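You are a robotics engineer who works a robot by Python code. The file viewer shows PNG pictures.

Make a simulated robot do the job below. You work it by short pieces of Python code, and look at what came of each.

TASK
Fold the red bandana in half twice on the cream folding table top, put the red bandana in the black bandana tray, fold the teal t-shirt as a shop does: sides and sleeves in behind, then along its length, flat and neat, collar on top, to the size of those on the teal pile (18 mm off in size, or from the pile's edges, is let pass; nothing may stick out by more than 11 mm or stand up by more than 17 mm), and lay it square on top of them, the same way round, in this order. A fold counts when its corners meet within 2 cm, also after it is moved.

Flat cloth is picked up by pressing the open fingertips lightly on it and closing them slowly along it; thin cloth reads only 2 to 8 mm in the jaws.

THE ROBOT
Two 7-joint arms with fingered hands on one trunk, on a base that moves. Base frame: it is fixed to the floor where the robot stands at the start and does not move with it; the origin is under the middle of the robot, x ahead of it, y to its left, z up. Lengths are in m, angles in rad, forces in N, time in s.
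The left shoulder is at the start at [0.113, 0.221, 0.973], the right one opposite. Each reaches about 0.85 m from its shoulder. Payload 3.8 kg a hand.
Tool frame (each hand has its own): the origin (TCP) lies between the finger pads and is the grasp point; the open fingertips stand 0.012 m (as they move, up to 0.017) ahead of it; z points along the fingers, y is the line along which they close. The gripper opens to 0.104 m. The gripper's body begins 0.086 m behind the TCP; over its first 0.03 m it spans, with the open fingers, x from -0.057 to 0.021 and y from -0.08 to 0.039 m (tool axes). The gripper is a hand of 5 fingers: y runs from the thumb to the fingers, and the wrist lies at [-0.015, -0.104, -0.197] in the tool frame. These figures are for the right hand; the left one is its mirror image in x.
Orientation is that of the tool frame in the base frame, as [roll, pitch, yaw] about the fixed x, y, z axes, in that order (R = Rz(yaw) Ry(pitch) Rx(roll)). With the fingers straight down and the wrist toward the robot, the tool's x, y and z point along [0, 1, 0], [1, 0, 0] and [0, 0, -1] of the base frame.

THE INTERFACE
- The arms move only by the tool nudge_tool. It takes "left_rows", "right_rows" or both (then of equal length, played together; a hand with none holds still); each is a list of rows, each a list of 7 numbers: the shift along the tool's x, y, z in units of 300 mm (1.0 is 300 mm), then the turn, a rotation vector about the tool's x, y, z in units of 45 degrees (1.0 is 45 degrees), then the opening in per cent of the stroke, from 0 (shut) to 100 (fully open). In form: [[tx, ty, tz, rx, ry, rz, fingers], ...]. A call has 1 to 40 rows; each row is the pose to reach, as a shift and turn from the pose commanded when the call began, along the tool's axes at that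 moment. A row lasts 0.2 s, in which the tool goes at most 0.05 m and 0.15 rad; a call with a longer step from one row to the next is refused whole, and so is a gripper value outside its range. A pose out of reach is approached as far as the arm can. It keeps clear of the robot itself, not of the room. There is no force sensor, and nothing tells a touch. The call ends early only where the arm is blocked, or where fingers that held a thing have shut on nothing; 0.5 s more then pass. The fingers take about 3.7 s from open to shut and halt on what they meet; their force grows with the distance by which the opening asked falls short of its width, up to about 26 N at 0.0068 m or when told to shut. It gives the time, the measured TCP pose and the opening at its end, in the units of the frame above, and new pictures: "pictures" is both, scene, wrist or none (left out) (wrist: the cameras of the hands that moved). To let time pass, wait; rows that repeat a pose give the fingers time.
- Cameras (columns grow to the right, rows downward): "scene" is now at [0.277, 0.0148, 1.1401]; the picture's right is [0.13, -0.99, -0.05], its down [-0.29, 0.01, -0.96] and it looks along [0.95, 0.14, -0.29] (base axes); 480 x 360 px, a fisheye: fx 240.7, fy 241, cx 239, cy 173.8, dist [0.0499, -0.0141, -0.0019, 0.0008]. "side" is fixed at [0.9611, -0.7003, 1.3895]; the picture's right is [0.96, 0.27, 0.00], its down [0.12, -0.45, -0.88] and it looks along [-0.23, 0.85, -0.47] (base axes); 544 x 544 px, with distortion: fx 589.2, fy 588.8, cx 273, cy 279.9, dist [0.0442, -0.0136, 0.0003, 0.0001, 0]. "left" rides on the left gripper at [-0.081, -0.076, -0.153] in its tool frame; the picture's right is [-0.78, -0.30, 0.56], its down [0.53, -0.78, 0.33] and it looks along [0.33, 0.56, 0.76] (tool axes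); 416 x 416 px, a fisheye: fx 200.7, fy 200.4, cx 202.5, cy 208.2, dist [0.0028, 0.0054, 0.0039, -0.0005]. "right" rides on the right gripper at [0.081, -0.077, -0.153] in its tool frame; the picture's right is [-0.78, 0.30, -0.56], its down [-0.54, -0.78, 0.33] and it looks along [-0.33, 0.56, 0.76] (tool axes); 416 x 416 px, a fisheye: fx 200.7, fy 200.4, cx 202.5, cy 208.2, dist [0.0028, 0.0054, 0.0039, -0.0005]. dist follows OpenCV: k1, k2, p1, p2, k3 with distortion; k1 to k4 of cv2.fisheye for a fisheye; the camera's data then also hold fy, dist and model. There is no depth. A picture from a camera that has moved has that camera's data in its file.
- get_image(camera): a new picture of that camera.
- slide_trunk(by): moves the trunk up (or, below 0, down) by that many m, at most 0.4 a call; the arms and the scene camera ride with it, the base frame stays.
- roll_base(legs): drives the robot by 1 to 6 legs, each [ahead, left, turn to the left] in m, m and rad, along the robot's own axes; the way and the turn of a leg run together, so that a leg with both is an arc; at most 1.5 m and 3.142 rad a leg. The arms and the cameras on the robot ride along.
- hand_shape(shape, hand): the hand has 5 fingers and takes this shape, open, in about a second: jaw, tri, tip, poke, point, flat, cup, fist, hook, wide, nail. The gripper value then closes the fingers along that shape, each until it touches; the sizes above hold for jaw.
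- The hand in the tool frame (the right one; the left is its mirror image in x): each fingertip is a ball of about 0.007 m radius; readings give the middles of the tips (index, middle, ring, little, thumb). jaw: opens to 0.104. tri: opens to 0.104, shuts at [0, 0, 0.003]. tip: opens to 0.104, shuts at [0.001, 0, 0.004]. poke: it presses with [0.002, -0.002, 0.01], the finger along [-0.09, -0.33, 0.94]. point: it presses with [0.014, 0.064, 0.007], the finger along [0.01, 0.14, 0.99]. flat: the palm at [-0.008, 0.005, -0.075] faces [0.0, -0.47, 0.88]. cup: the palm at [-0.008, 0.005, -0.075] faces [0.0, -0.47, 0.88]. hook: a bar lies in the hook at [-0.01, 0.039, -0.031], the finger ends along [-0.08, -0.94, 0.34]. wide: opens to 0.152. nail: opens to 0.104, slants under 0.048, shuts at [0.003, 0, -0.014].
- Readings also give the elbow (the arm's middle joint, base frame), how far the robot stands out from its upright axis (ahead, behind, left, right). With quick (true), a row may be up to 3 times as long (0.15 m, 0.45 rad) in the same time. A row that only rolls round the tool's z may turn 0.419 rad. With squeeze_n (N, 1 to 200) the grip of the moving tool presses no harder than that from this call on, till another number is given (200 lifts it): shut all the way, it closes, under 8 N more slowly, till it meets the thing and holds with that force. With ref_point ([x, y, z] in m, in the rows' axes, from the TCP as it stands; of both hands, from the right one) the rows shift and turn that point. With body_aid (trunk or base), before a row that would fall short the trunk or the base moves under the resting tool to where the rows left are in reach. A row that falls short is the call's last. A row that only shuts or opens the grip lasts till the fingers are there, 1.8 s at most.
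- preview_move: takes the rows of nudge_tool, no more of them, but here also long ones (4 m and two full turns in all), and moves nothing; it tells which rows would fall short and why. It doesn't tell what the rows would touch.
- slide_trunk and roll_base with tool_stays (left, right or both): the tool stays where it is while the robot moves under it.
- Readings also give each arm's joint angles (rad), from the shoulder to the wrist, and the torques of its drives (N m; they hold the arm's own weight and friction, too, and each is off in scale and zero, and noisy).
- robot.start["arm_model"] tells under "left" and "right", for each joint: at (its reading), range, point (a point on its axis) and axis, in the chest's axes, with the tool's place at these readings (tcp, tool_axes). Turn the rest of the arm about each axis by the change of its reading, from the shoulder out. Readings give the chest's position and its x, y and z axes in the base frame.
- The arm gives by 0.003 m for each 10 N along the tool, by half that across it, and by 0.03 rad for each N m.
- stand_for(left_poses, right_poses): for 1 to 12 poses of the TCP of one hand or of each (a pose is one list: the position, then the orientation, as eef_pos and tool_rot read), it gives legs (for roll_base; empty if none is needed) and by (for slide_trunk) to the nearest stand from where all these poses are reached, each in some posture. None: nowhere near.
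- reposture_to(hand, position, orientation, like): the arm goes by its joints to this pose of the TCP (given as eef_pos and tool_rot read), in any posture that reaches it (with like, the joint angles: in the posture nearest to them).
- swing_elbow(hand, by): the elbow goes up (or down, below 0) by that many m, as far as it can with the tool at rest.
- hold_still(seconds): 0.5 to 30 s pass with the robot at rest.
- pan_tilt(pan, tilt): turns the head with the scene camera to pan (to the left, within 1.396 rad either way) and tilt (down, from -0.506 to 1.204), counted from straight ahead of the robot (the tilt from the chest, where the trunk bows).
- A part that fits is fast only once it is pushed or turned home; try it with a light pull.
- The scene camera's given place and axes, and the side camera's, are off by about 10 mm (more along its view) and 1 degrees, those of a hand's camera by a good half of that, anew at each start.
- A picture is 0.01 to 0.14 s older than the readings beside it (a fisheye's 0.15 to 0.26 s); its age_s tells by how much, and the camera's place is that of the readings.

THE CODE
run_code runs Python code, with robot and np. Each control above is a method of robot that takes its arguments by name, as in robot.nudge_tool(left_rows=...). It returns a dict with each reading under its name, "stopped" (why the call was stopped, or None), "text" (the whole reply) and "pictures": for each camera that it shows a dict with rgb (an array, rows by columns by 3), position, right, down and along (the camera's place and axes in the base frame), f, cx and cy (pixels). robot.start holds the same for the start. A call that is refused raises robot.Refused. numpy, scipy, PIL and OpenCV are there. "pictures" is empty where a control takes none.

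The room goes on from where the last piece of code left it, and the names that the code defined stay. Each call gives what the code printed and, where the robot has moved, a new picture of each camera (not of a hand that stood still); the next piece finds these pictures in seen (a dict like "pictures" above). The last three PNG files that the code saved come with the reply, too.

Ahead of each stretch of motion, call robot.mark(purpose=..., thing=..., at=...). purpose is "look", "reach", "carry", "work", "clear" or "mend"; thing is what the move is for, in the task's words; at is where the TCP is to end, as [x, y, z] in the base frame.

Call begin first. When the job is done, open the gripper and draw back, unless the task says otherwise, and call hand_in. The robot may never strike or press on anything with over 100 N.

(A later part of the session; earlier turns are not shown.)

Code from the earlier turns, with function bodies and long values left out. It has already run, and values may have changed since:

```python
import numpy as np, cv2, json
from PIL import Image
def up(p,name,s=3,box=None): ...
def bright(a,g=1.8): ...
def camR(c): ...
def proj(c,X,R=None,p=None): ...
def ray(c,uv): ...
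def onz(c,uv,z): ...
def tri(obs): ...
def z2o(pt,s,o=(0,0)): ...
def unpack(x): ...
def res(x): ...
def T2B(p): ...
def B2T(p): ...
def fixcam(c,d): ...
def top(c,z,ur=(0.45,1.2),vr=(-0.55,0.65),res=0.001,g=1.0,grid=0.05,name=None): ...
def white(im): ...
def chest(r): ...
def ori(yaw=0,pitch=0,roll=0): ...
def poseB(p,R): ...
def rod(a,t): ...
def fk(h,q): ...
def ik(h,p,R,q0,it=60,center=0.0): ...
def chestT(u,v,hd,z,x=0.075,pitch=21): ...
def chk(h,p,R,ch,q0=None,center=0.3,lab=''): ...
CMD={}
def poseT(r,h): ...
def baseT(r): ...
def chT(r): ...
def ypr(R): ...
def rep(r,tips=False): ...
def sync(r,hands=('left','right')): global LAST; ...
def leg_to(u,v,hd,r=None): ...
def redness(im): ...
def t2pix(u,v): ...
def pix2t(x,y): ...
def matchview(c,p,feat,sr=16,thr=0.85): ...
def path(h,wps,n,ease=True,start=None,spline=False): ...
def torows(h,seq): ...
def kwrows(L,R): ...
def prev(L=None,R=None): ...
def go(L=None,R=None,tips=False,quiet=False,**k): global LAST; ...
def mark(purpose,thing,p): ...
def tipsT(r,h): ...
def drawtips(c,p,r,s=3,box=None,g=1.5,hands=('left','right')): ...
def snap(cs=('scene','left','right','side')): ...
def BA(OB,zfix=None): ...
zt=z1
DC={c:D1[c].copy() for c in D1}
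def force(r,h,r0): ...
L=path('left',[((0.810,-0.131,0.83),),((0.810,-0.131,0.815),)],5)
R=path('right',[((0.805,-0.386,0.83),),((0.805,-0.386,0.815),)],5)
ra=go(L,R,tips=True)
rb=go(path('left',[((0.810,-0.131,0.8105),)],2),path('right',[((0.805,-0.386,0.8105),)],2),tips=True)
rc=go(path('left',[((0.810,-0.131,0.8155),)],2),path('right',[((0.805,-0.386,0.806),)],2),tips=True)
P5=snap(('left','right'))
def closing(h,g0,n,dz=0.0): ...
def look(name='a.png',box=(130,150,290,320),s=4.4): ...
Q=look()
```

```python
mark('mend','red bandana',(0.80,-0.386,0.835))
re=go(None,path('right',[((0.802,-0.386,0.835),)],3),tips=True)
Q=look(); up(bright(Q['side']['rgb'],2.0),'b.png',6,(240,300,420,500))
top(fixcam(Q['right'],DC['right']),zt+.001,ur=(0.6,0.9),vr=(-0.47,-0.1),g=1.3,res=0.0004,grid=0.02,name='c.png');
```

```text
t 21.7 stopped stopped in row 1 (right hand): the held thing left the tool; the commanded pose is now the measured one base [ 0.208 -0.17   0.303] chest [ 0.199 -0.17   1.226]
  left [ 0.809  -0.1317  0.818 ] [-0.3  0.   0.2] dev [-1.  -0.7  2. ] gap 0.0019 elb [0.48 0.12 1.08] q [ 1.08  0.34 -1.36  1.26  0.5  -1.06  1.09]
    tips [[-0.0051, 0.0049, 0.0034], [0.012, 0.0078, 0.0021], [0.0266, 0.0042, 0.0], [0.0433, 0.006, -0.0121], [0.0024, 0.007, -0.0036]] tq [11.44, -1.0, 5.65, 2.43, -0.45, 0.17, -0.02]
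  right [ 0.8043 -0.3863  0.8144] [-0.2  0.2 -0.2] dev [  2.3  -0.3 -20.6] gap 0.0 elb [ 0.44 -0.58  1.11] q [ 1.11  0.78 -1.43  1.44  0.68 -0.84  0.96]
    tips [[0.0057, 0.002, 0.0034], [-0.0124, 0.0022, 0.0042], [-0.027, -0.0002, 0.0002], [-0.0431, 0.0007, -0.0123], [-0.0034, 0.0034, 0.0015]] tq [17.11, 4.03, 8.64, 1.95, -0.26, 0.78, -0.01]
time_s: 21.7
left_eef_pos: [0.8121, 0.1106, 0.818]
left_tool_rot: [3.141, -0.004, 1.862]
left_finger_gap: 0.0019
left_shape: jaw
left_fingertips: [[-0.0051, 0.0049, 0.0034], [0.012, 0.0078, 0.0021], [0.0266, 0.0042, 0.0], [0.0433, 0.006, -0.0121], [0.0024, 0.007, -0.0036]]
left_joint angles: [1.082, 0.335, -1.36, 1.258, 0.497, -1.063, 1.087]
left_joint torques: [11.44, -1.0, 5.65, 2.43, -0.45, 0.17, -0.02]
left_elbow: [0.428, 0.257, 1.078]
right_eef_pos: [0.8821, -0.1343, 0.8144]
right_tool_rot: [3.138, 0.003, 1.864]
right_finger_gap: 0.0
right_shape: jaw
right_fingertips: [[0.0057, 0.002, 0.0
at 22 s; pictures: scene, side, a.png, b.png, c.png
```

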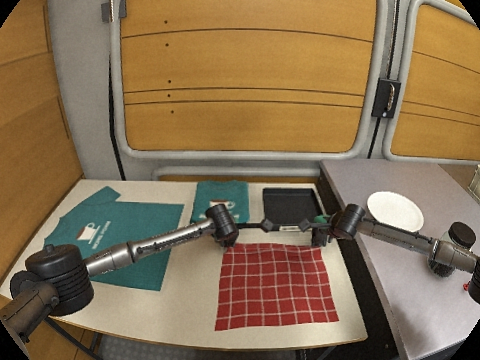

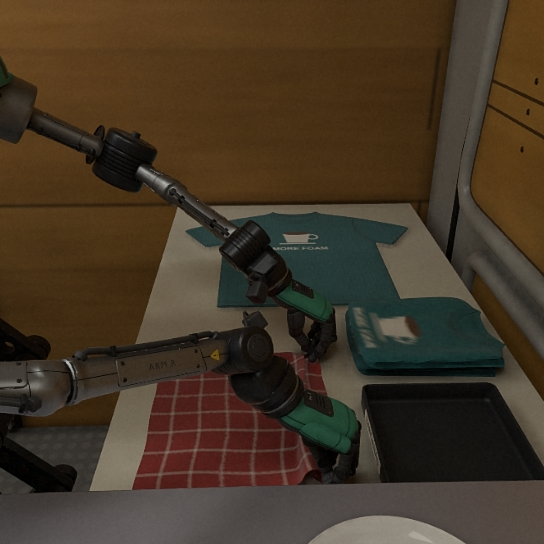

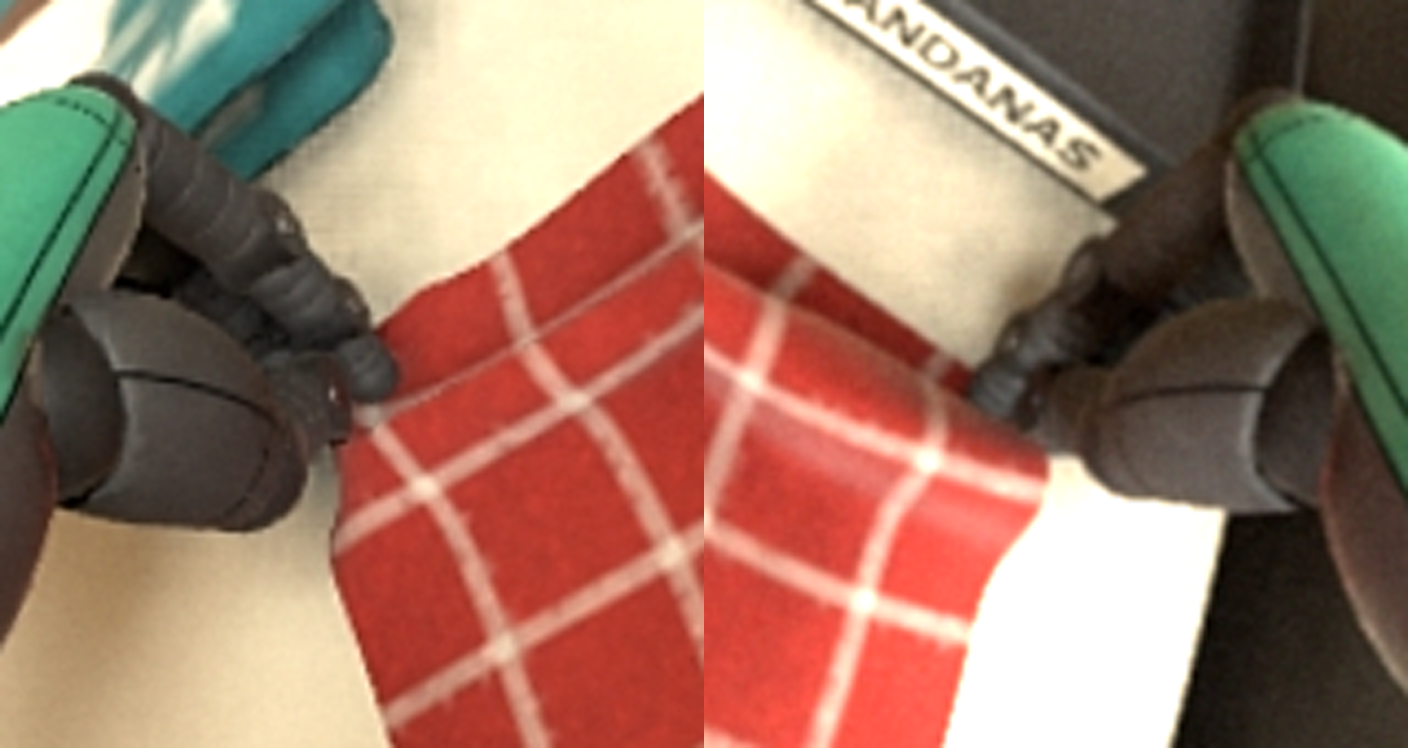

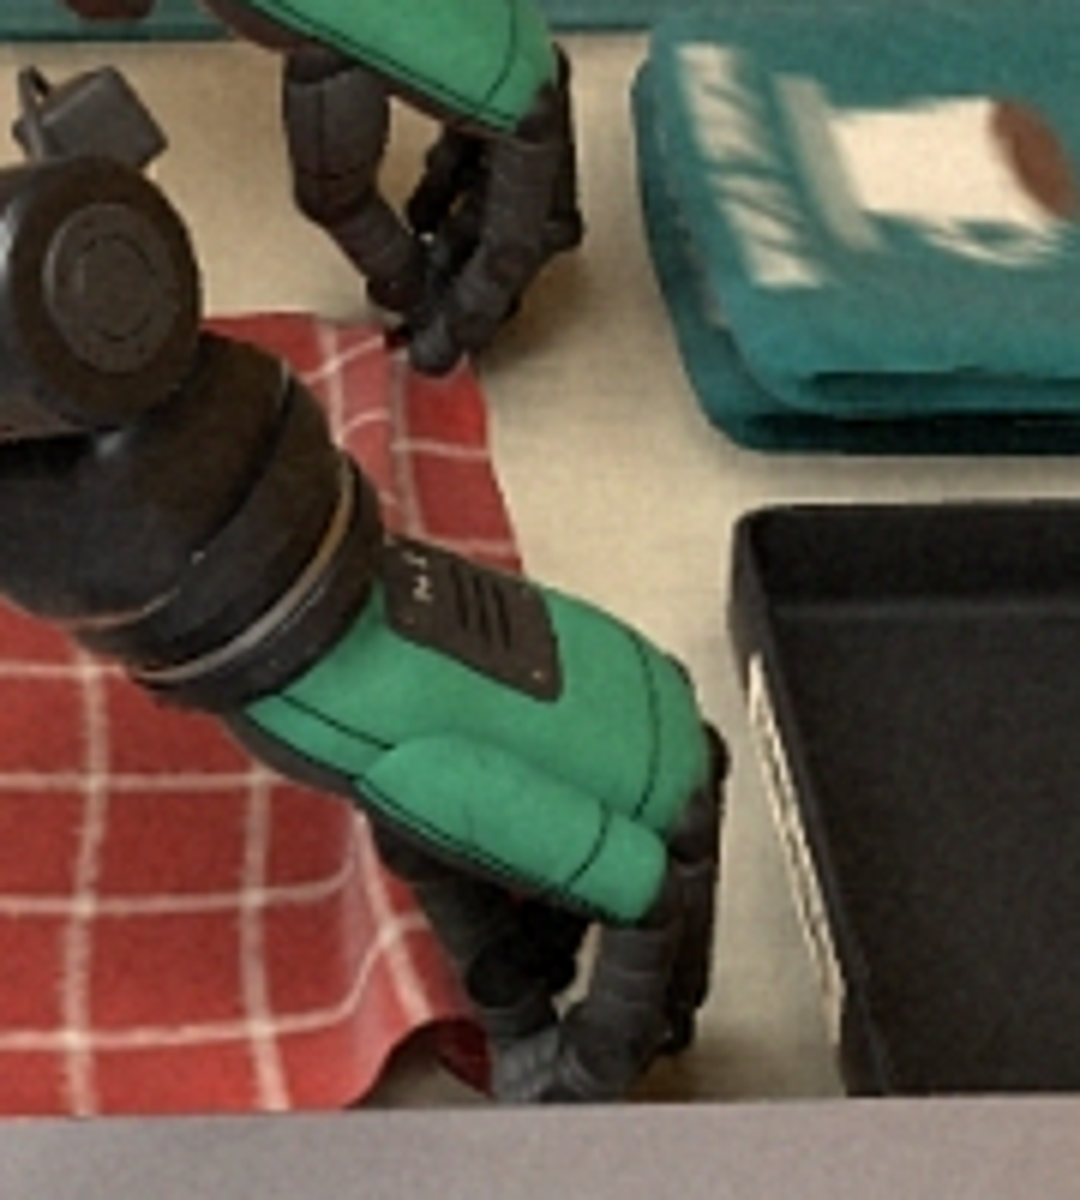

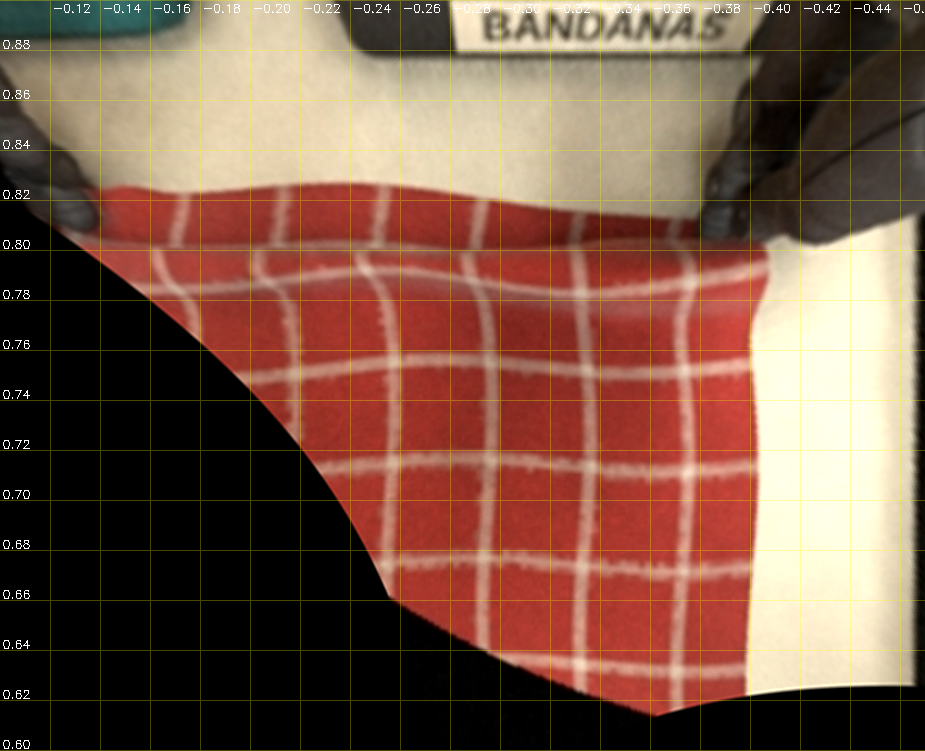

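```python
sync(re)
mark('mend','red bandana',(0.80,-0.375,0.845))
rf=go(None,path('right',[((0.806,-0.386,0.83),ori(0,2),12),((0.80,-0.375,0.845),ori(0,3),42)],7),tips=True)
Q=look(); up(bright(Q['side']['rgb'],2.0),'b.png',4,(100,300,420,500))
Image.fromarray(np.hstack([top(fixcam(Q[c],DC[c]),zt+.001,ur=(0.5,0.9),vr=(-0.47,-0.05),g=1.3,res=0.0006,grid=0.02) for c in('scene','right')])).save('c.png')
```

```text
t 24.0 stopped None base [ 0.208 -0.17   0.303] chest [ 0.199 -0.17   1.226]
  left [ 0.809  -0.1317  0.818 ] [-0.3  0.   0.2] dev [0. 0. 0.] gap 0.0019 elb [0.48 0.12 1.08] q [ 1.08  0.34 -1.36  1.26  0.5  -1.06  1.09]
    tips [[-0.0051, 0.0049, 0.0034], [0.012, 0.0078, 0.0021], [0.0266, 0.0042, 0.0], [0.0433, 0.006, -0.0121], [0.0024, 0.007, -0.0036]] tq [11.47, -0.65, 5.61, 2.32, -0.48, 0.23, -0.01]
  right [ 0.7996 -0.3753  0.8452] [ 0.1  2.9 -0.1] dev [-0.4 -0.3  0.2] gap 0.0406 elb [ 0.43 -0.59  1.12] q [ 1.12  0.82 -1.4   1.56  0.63 -0.89  1.02]
    tips [[0.006, 0.0287, 0.0046], [-0.0111, 0.0288, 0.004], [-0.0271, 0.029, 0.0001], [-0.0428, 0.0311, -0.0126], [0.0001, -0.0302, 0.0028]] tq [16.25, 3.22, 8.96, 2.38, -0.33, 0.79, -0.04]
at 24 s; pictures: scene, right, side, a.png, b.png, c.png
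```

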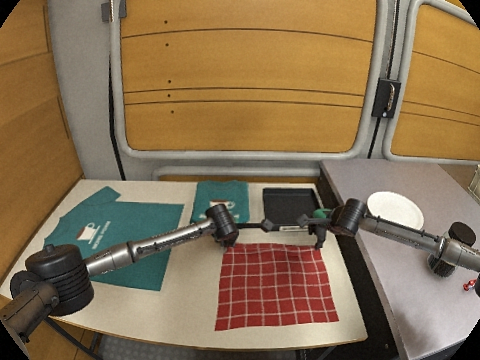

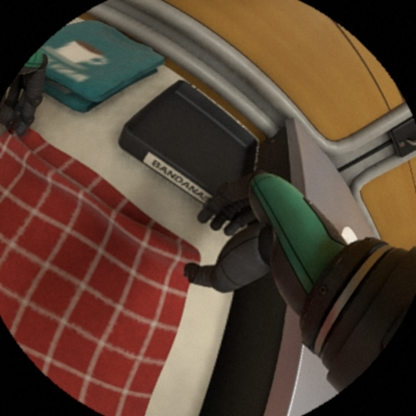

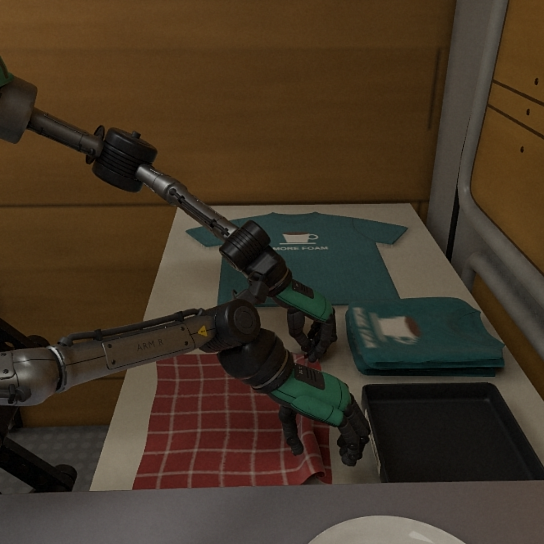

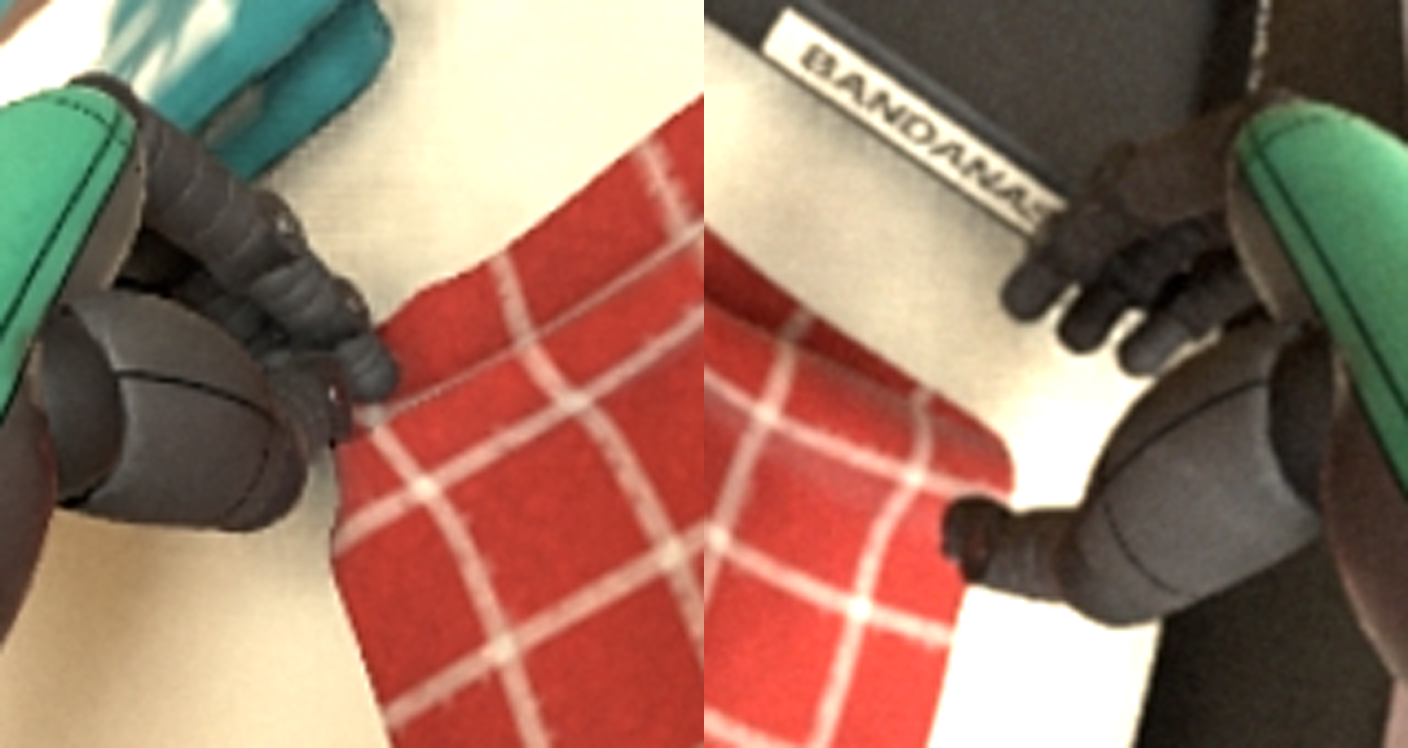

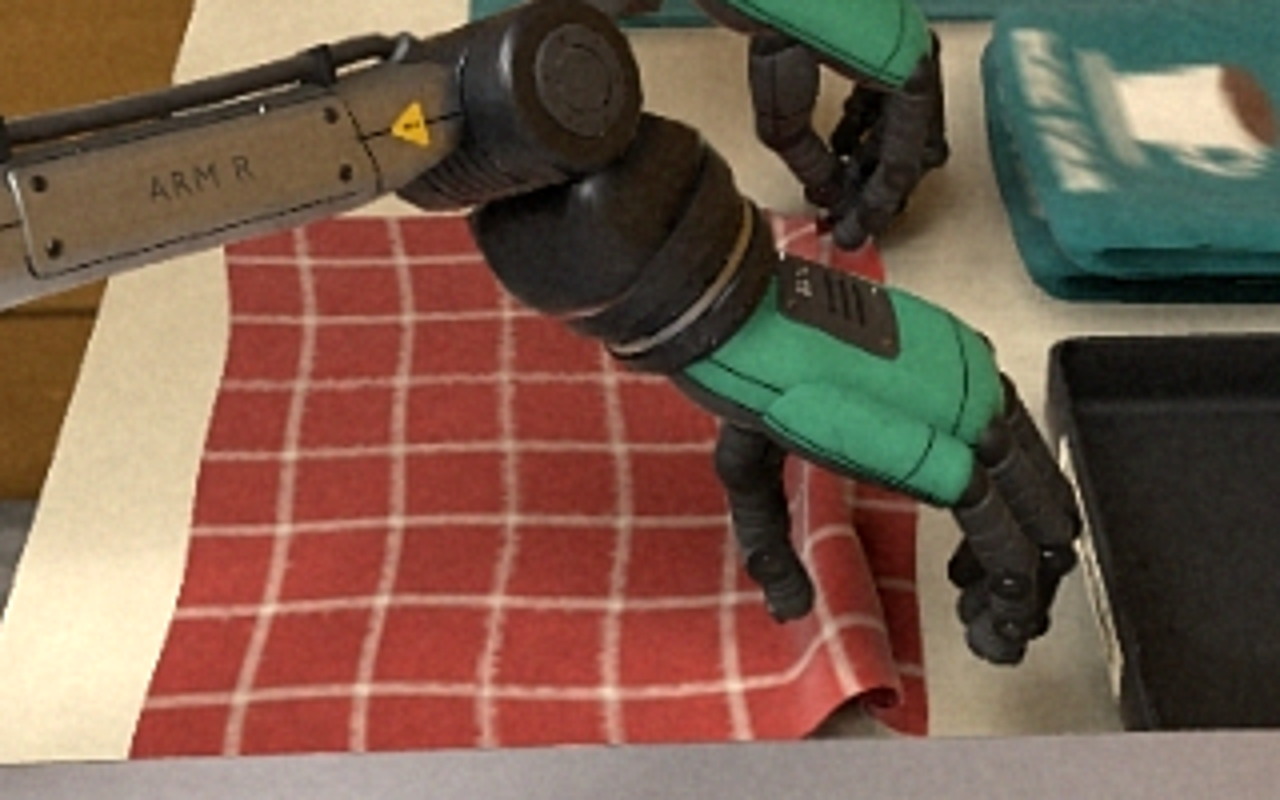

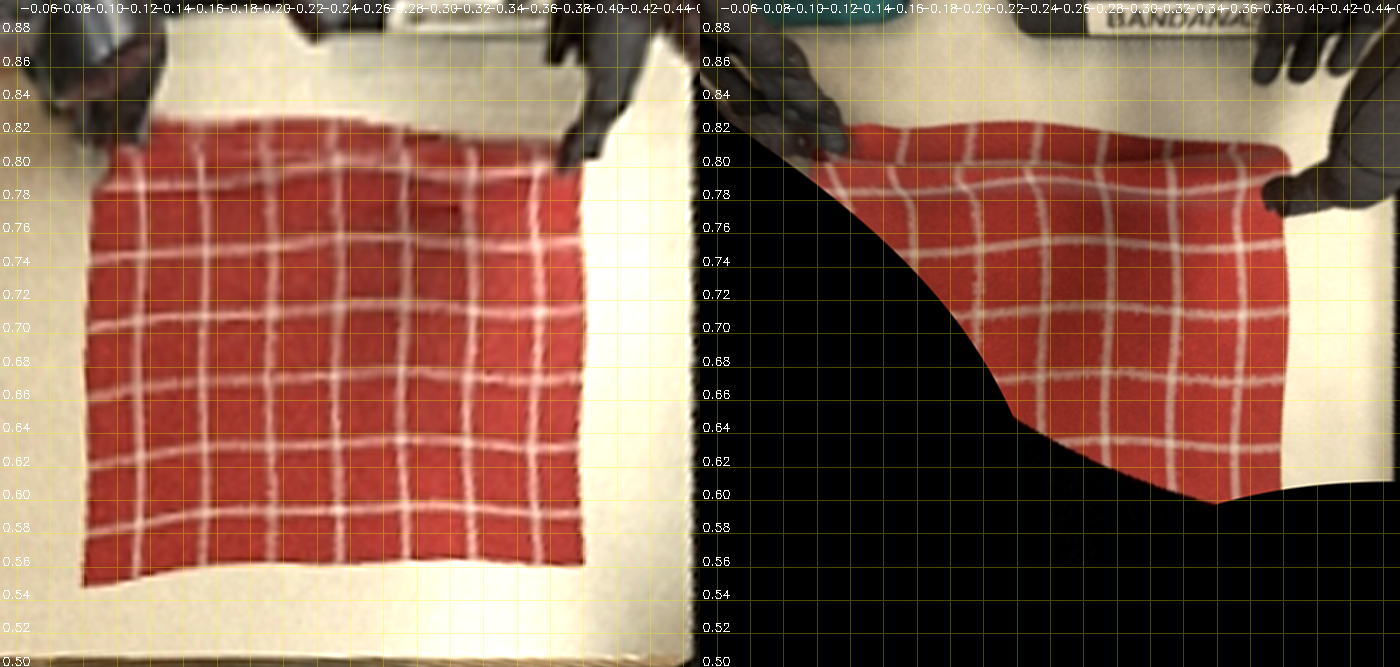

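```python
fs=fixcam(Q['side'],DC['side'])
for n,uv,z in [('edge',(930,730),0.8005),('edge2',(921,620),0.8005),('overhang',(901,700),0.811),('overhang',(901,700),0.816),('apex',(870,688),0.818),('foot',(800,736),0.8005)]:
    print(n,B2T(onz(fs,z2o(uv,4,(100,300)),z)).round(4))
Image.fromarray(drawtips('side',Q['side'],rf,10,(270,400,390,495),2.3)).save('b.png')
```

```text
edge [ 0.8155 -0.3932  0.8005]
edge2 [ 0.8184 -0.3451  0.8005]
overhang [ 0.8061 -0.3904  0.811 ]
overhang [ 0.8053 -0.3953  0.816 ]
apex [ 0.7957 -0.3919  0.818 ]
foot [ 0.7736 -0.3945  0.8005]
at 24 s; pictures: b.png
```

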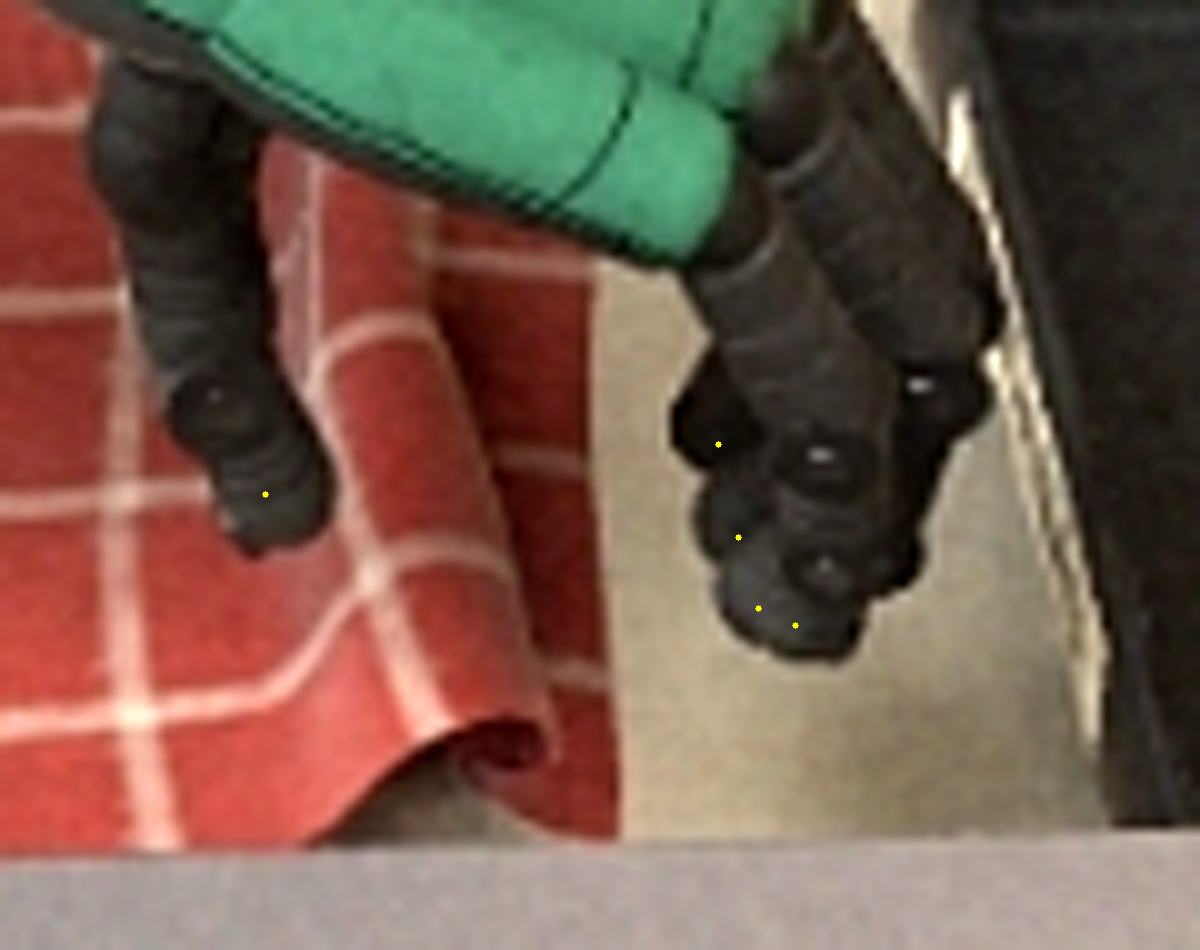

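```python
mark('mend','red bandana',(0.815,-0.368,0.81))
Rp=ori(0,-5)
R=path('right',[((0.787,-0.368,0.825),Rp,38),((0.786,-0.368,0.8115),Rp,38)],5)
R+=path('right',[((0.818,-0.368,0.8115),Rp,38)],7,start=R[-1])
L=[list(CMD['left'])]*len(R)
rg=go(L,R,tips=True,squeeze_n=9)
Q=look(); Image.fromarray(drawtips('side',Q['side'],rg,6,(240,300,420,495),2.3)).save('b.png')
Image.fromarray(np.hstack([top(fixcam(Q[c],DC[c]),zt+.001,ur=(0.5,0.9),vr=(-0.47,-0.05),g=1.3,res=0.0006,grid=0.02) for c in('scene','right')])).save('c.png')
```

```text
t 26.8 stopped None base [ 0.208 -0.17   0.303] chest [ 0.199 -0.17   1.226]
  left [ 0.8085 -0.1317  0.8189] [-0.3  0.   0.2] dev [-0.4 -0.1  0.9] gap 0.0 elb [0.48 0.12 1.08] q [ 1.08  0.34 -1.36  1.26  0.5  -1.06  1.09]
    tips [[-0.0075, 0.0044, 0.0036], [0.0112, 0.0063, 0.0024], [0.0276, 0.0021, -0.0001], [0.0435, 0.0028, -0.0119], [0.001, 0.0062, -0.0003]] tq [10.9, -0.79, 5.01, 2.46, -0.24, 0.1, -0.03]
  right [ 0.8166 -0.367   0.8134] [ 0.1 -4.8 -0. ] dev [-1.4  1.   1.9] gap 0.0391 elb [ 0.46 -0.55  1.11] q [ 1.14  0.66 -1.4   1.29  0.81 -0.9   0.83]
    tips [[0.0055, 0.0265, 0.0038], [-0.011, 0.0269, 0.0034], [-0.0268, 0.0265, 0.0004], [-0.0427, 0.0294, -0.0117], [-0.0005, -0.028, 0.0024]] tq [16.03, 2.58, 6.73, 1.9, -0.25, 0.76, -0.01]
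at 27 s; pictures: scene, right, side, a.png, b.png, c.png
```

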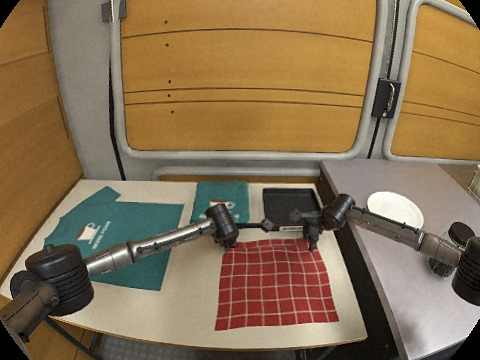

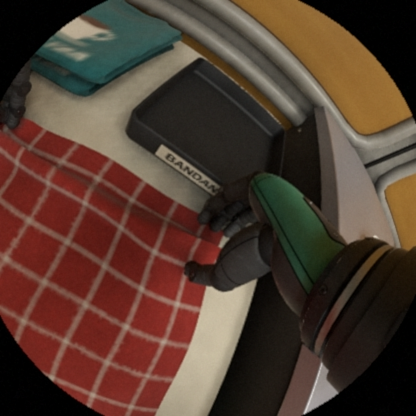

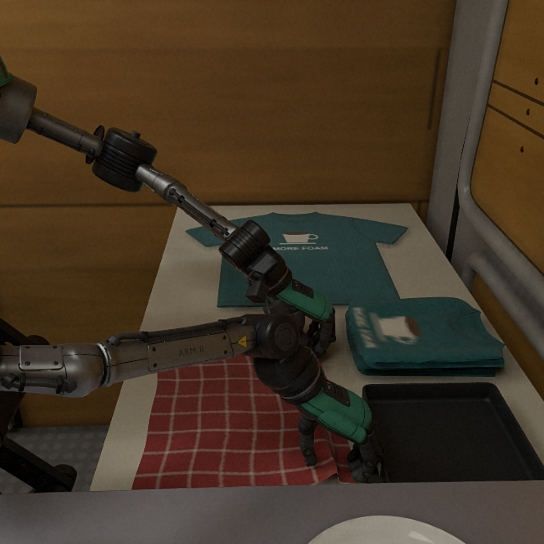

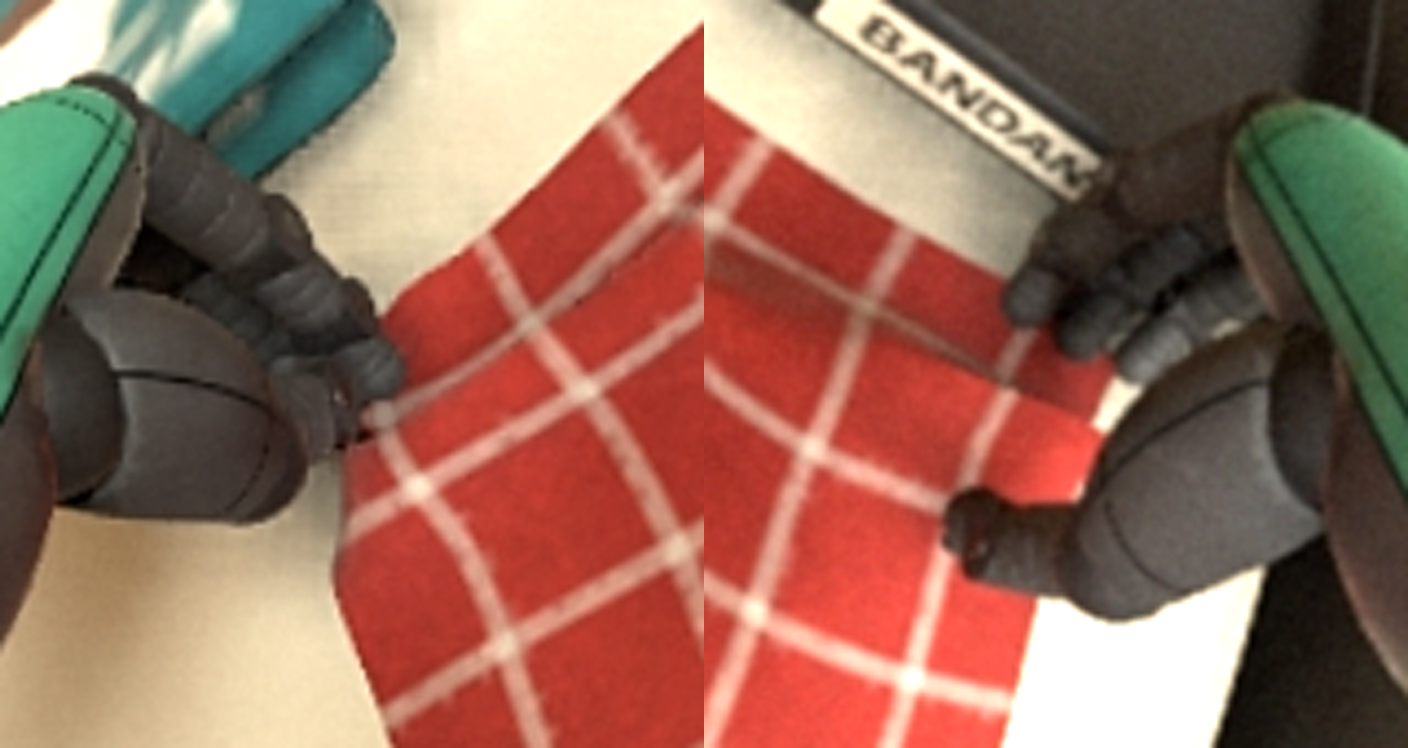

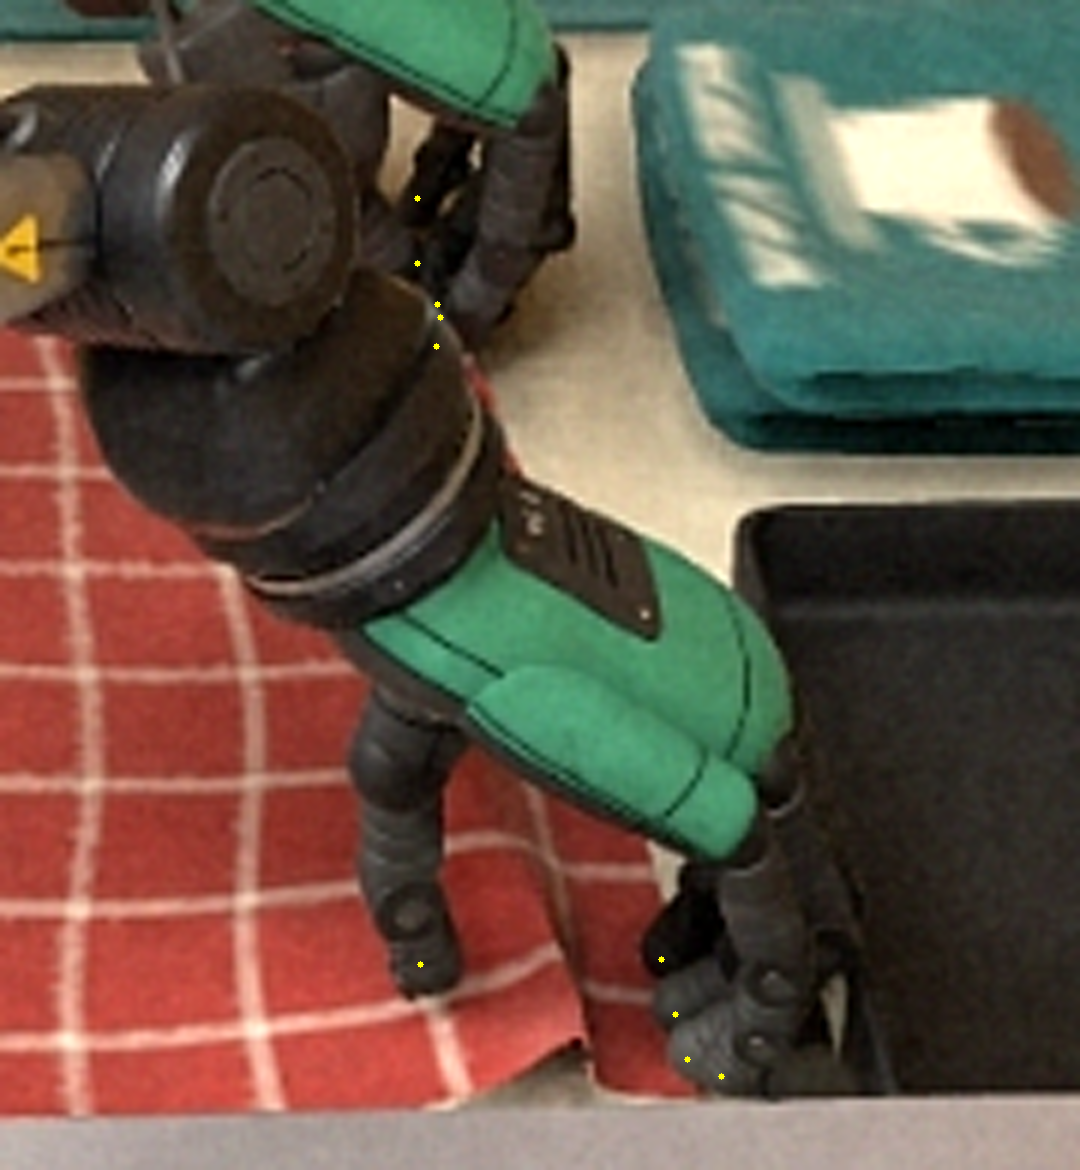

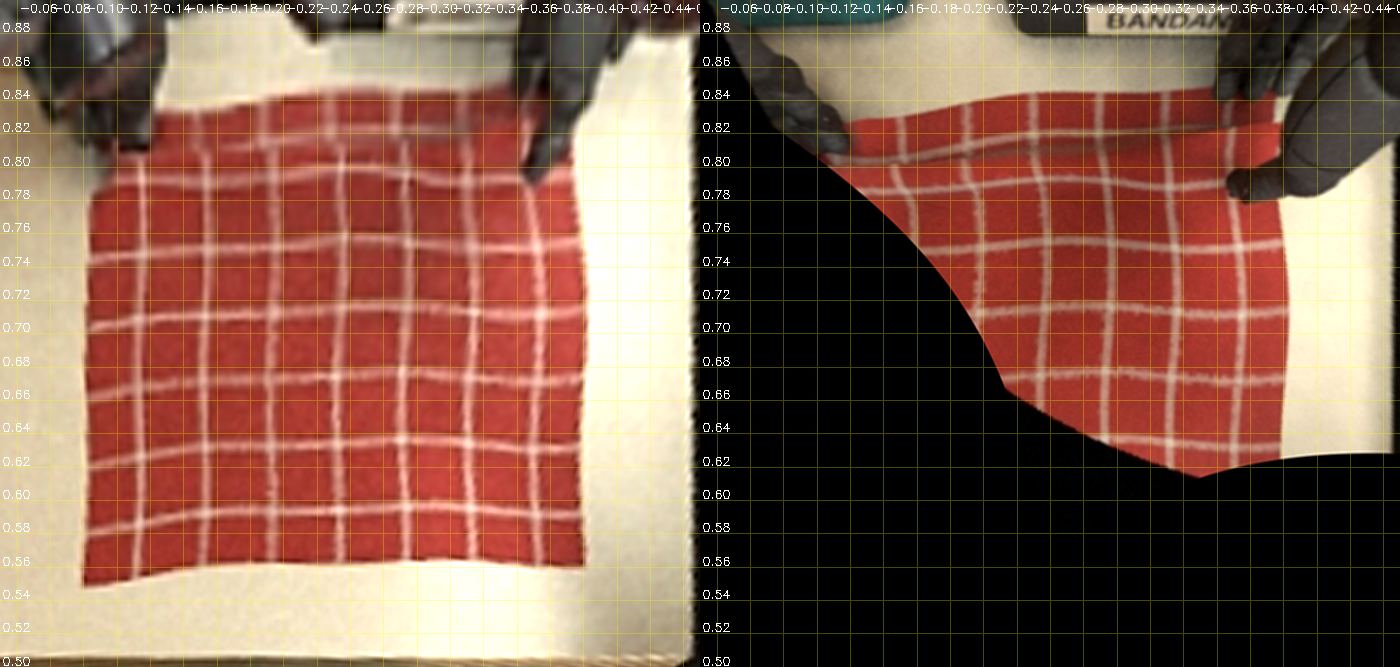

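```python
Rp=ori(0,2); pr=np.array((0.819,-0.368,0.8075))
R=path('right',[(pr,Rp,38)],3)+[[pr,Rp,g] for g in (32,26,20,15,10.5,6,2,2)]
rh=go(None,R,tips=True,squeeze_n=6)
Q=look(); Image.fromarray(drawtips('side',Q['side'],rh,6,(240,300,420,495),2.3,hands=())).save('b.png')
```

```text
t 30.5 stopped None base [ 0.208 -0.17   0.303] chest [ 0.199 -0.17   1.225]
  left [ 0.8083 -0.1317  0.8188] [-0.3  0.   0.2] dev [-0.6 -0.   0.8] gap 0.0 elb [0.48 0.12 1.08] q [ 1.08  0.34 -1.36  1.26  0.5  -1.06  1.09]
    tips [[-0.0075, 0.0044, 0.0036], [0.0112, 0.0063, 0.0024], [0.0276, 0.0021, -0.0001], [0.0435, 0.0028, -0.0119], [0.0022, 0.0065, -0.0002]] tq [10.94, -0.54, 4.95, 2.38, -0.32, 0.15, 0.02]
  right [ 0.8176 -0.367   0.8096] [0.2 2.1 0. ] dev [-1.4  1.   2.1] gap 0.0154 elb [ 0.45 -0.56  1.1 ] q [ 1.11  0.71 -1.43  1.38  0.63 -0.82  0.99]
    tips [[0.0061, 0.0113, 0.003], [-0.0111, 0.0129, 0.0033], [-0.0272, 0.0106, 0.0001], [-0.0425, 0.0119, -0.0117], [0.0011, -0.0078, -0.0008]] tq [14.95, 3.0, 6.67, 1.7, -0.23, 0.6, -0.02]
at 31 s; pictures: scene, right, side, a.png, b.png
```

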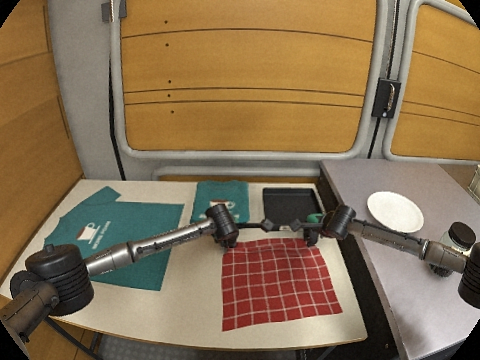

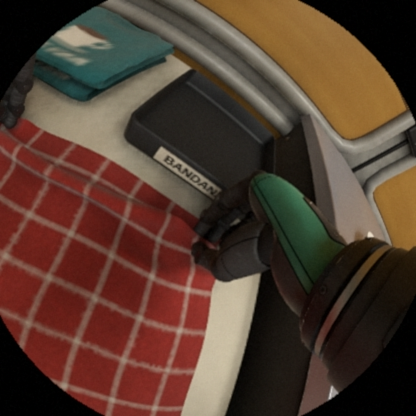

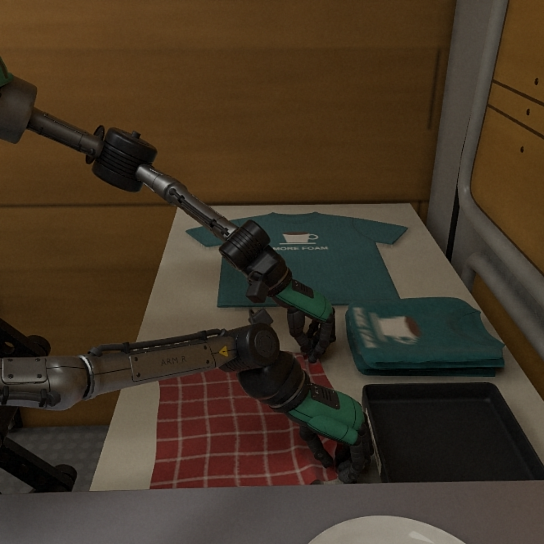

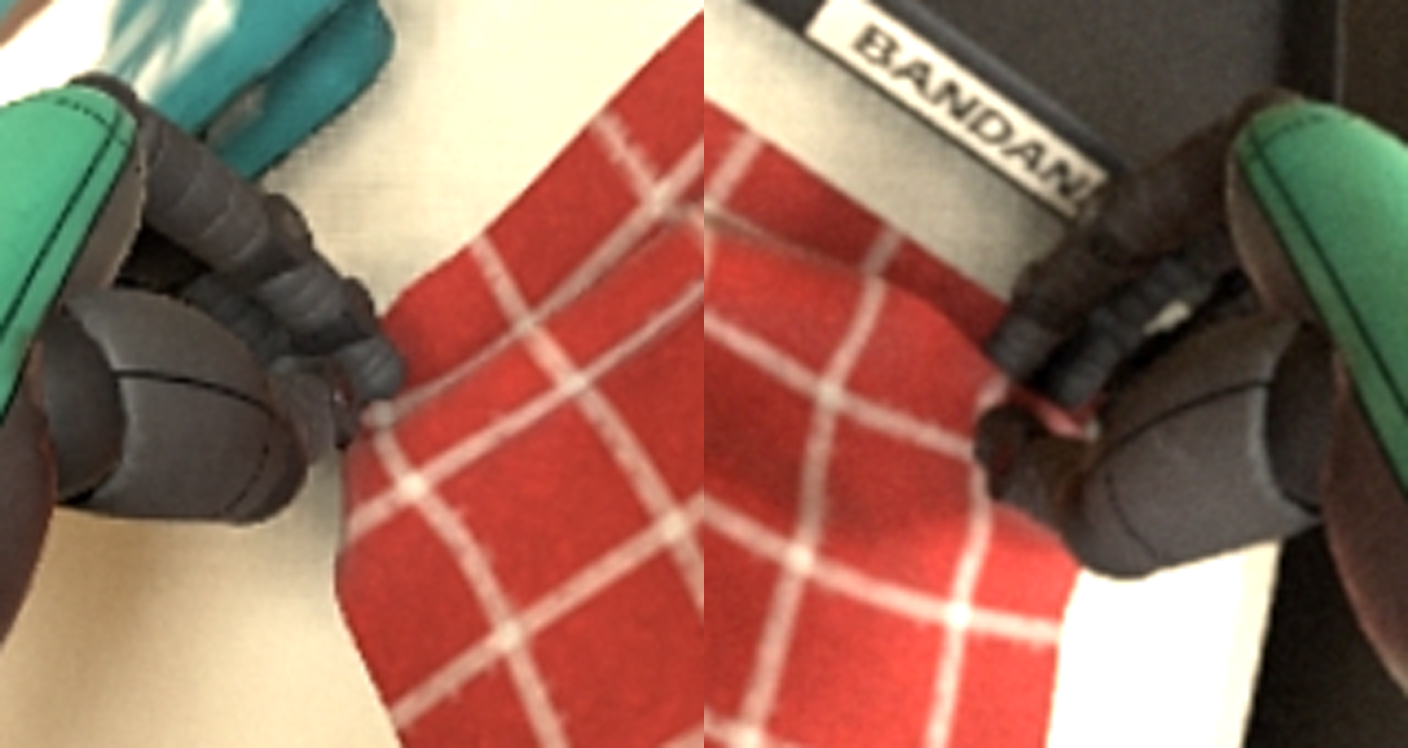

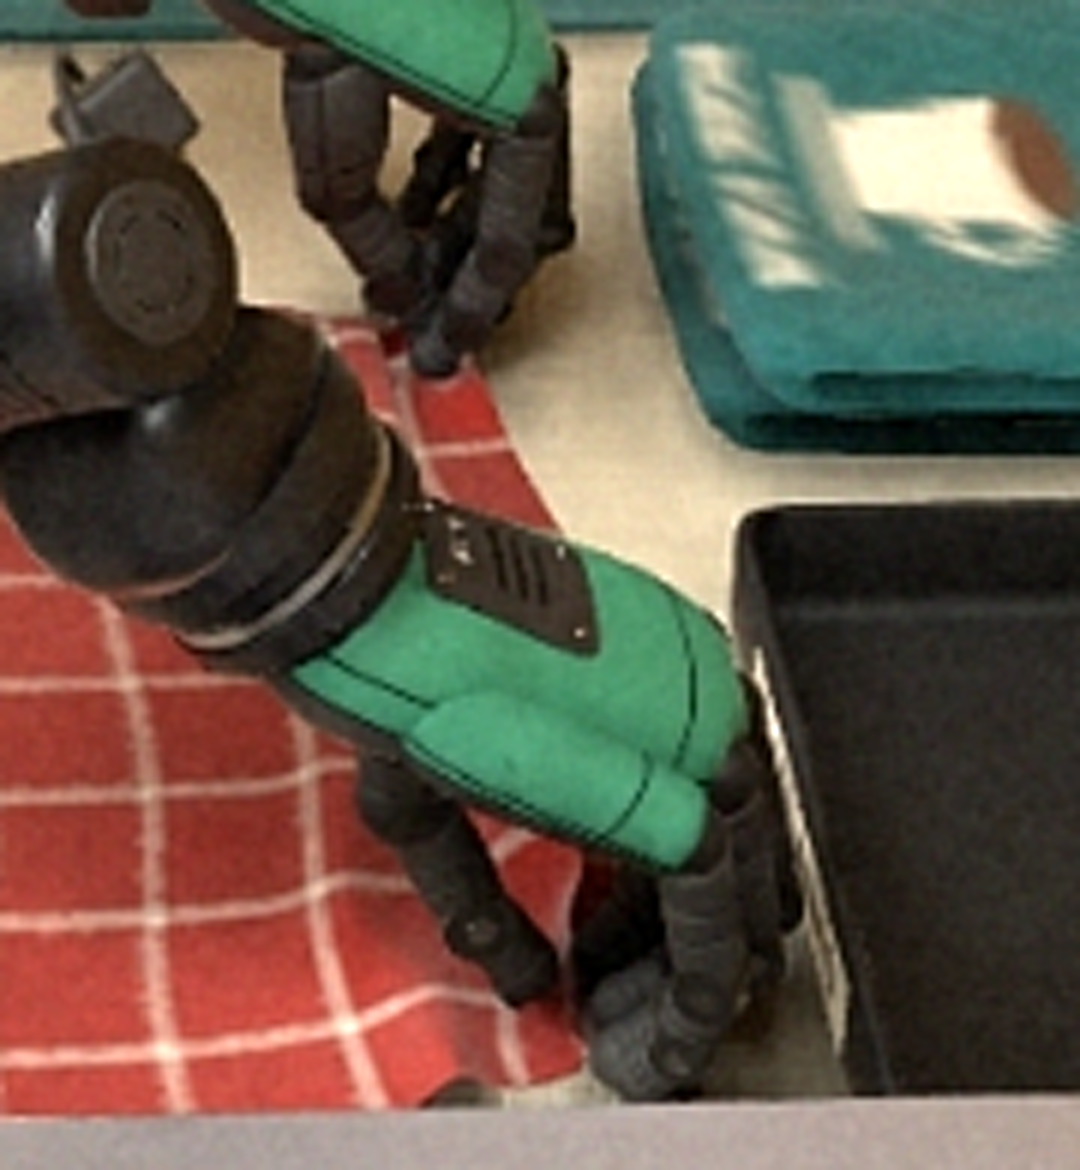

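```python
mark('work','red bandana',(0.60,-0.36,0.82))
L=path('left',[((0.808,-0.131,0.835),),((0.795,-0.128,0.873),ori(0,5))],6); R=path('right',[((0.818,-0.368,0.826),),((0.808,-0.372,0.865),ori(0,5))],6)
ri=go(L,R,tips=True,squeeze_n=6)
Q=look(); up(bright(Q['side']['rgb'],2.0),'b.png',4,(100,250,420,500))
```

```text
t 31.7 stopped stopped in row 4 (right hand): the held thing left the tool; the commanded pose is now the measured one base [ 0.208 -0.17   0.303] chest [ 0.199 -0.17   1.226]
  left [ 0.8052 -0.1292  0.8469] [-0.2  1.8  0.2] dev [ 10.2  -1.2 -26.1] gap 0.0 elb [0.48 0.13 1.08] q [ 1.1   0.38 -1.34  1.37  0.48 -1.12  1.11]
    tips [[-0.0075, 0.0044, 0.0036], [0.0112, 0.0063, 0.0024], [0.0276, 0.0021, -0.0001], [0.0435, 0.0028, -0.0119], [0.0015, 0.005, -0.0005]] tq [11.66, -1.36, 6.21, 2.65, -0.6, 0.35, 0.0]
  right [ 0.8156 -0.3687  0.8377] [0.1 2.8 0. ] dev [  7.6   3.3 -27.3] gap 0.0043 elb [ 0.44 -0.57  1.11] q [ 1.13  0.76 -1.41  1.47  0.64 -0.87  0.99]
    tips [[0.006, 0.0071, 0.0037], [-0.0104, 0.0106, 0.0038], [-0.0273, 0.0057, 0.0001], [-0.0433, 0.009, -0.0111], [0.0005, -0.0065, 0.0019]] tq [16.18, 3.55, 8.8, 2.34, -0.27, 0.76, -0.03]
time_s: 31.7
left_eef_pos: [0.8078, 0.1119, 0.8469]
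left_tool_rot: [3.11, -0.003, 1.864]
left_finger_gap: 0.0
left_shape: jaw
left_fingertips: [[-0.0075, 0.0044, 0.0036], [0.0112, 0.0063, 0.0024], [0.0276, 0.0021, -0.0001], [0.0435, 0.0028, -0.0119], [0.0015, 0.005, -0.0005]]
left_joint angles: [1.098, 0.384, -1.34, 1.368, 0.48, -1.124, 1.108]
left_joint torques: [11.66, -1.36, 6.21, 2.65, -0.6, 0.35, 0.0]
left_elbow: [0.4228, 0.27, 1.0841]
right_eef_pos: [0.8877, -0.1141, 0.8377]
right_tool_rot: [3.093, 0.0, 1.869]
right_finger_gap: 0.0043
right_shape: jaw
right_fingertips: [[0.006, 0.0071, 0
at 32 s; pictures: scene, right, left, side, a.png, b.png
```

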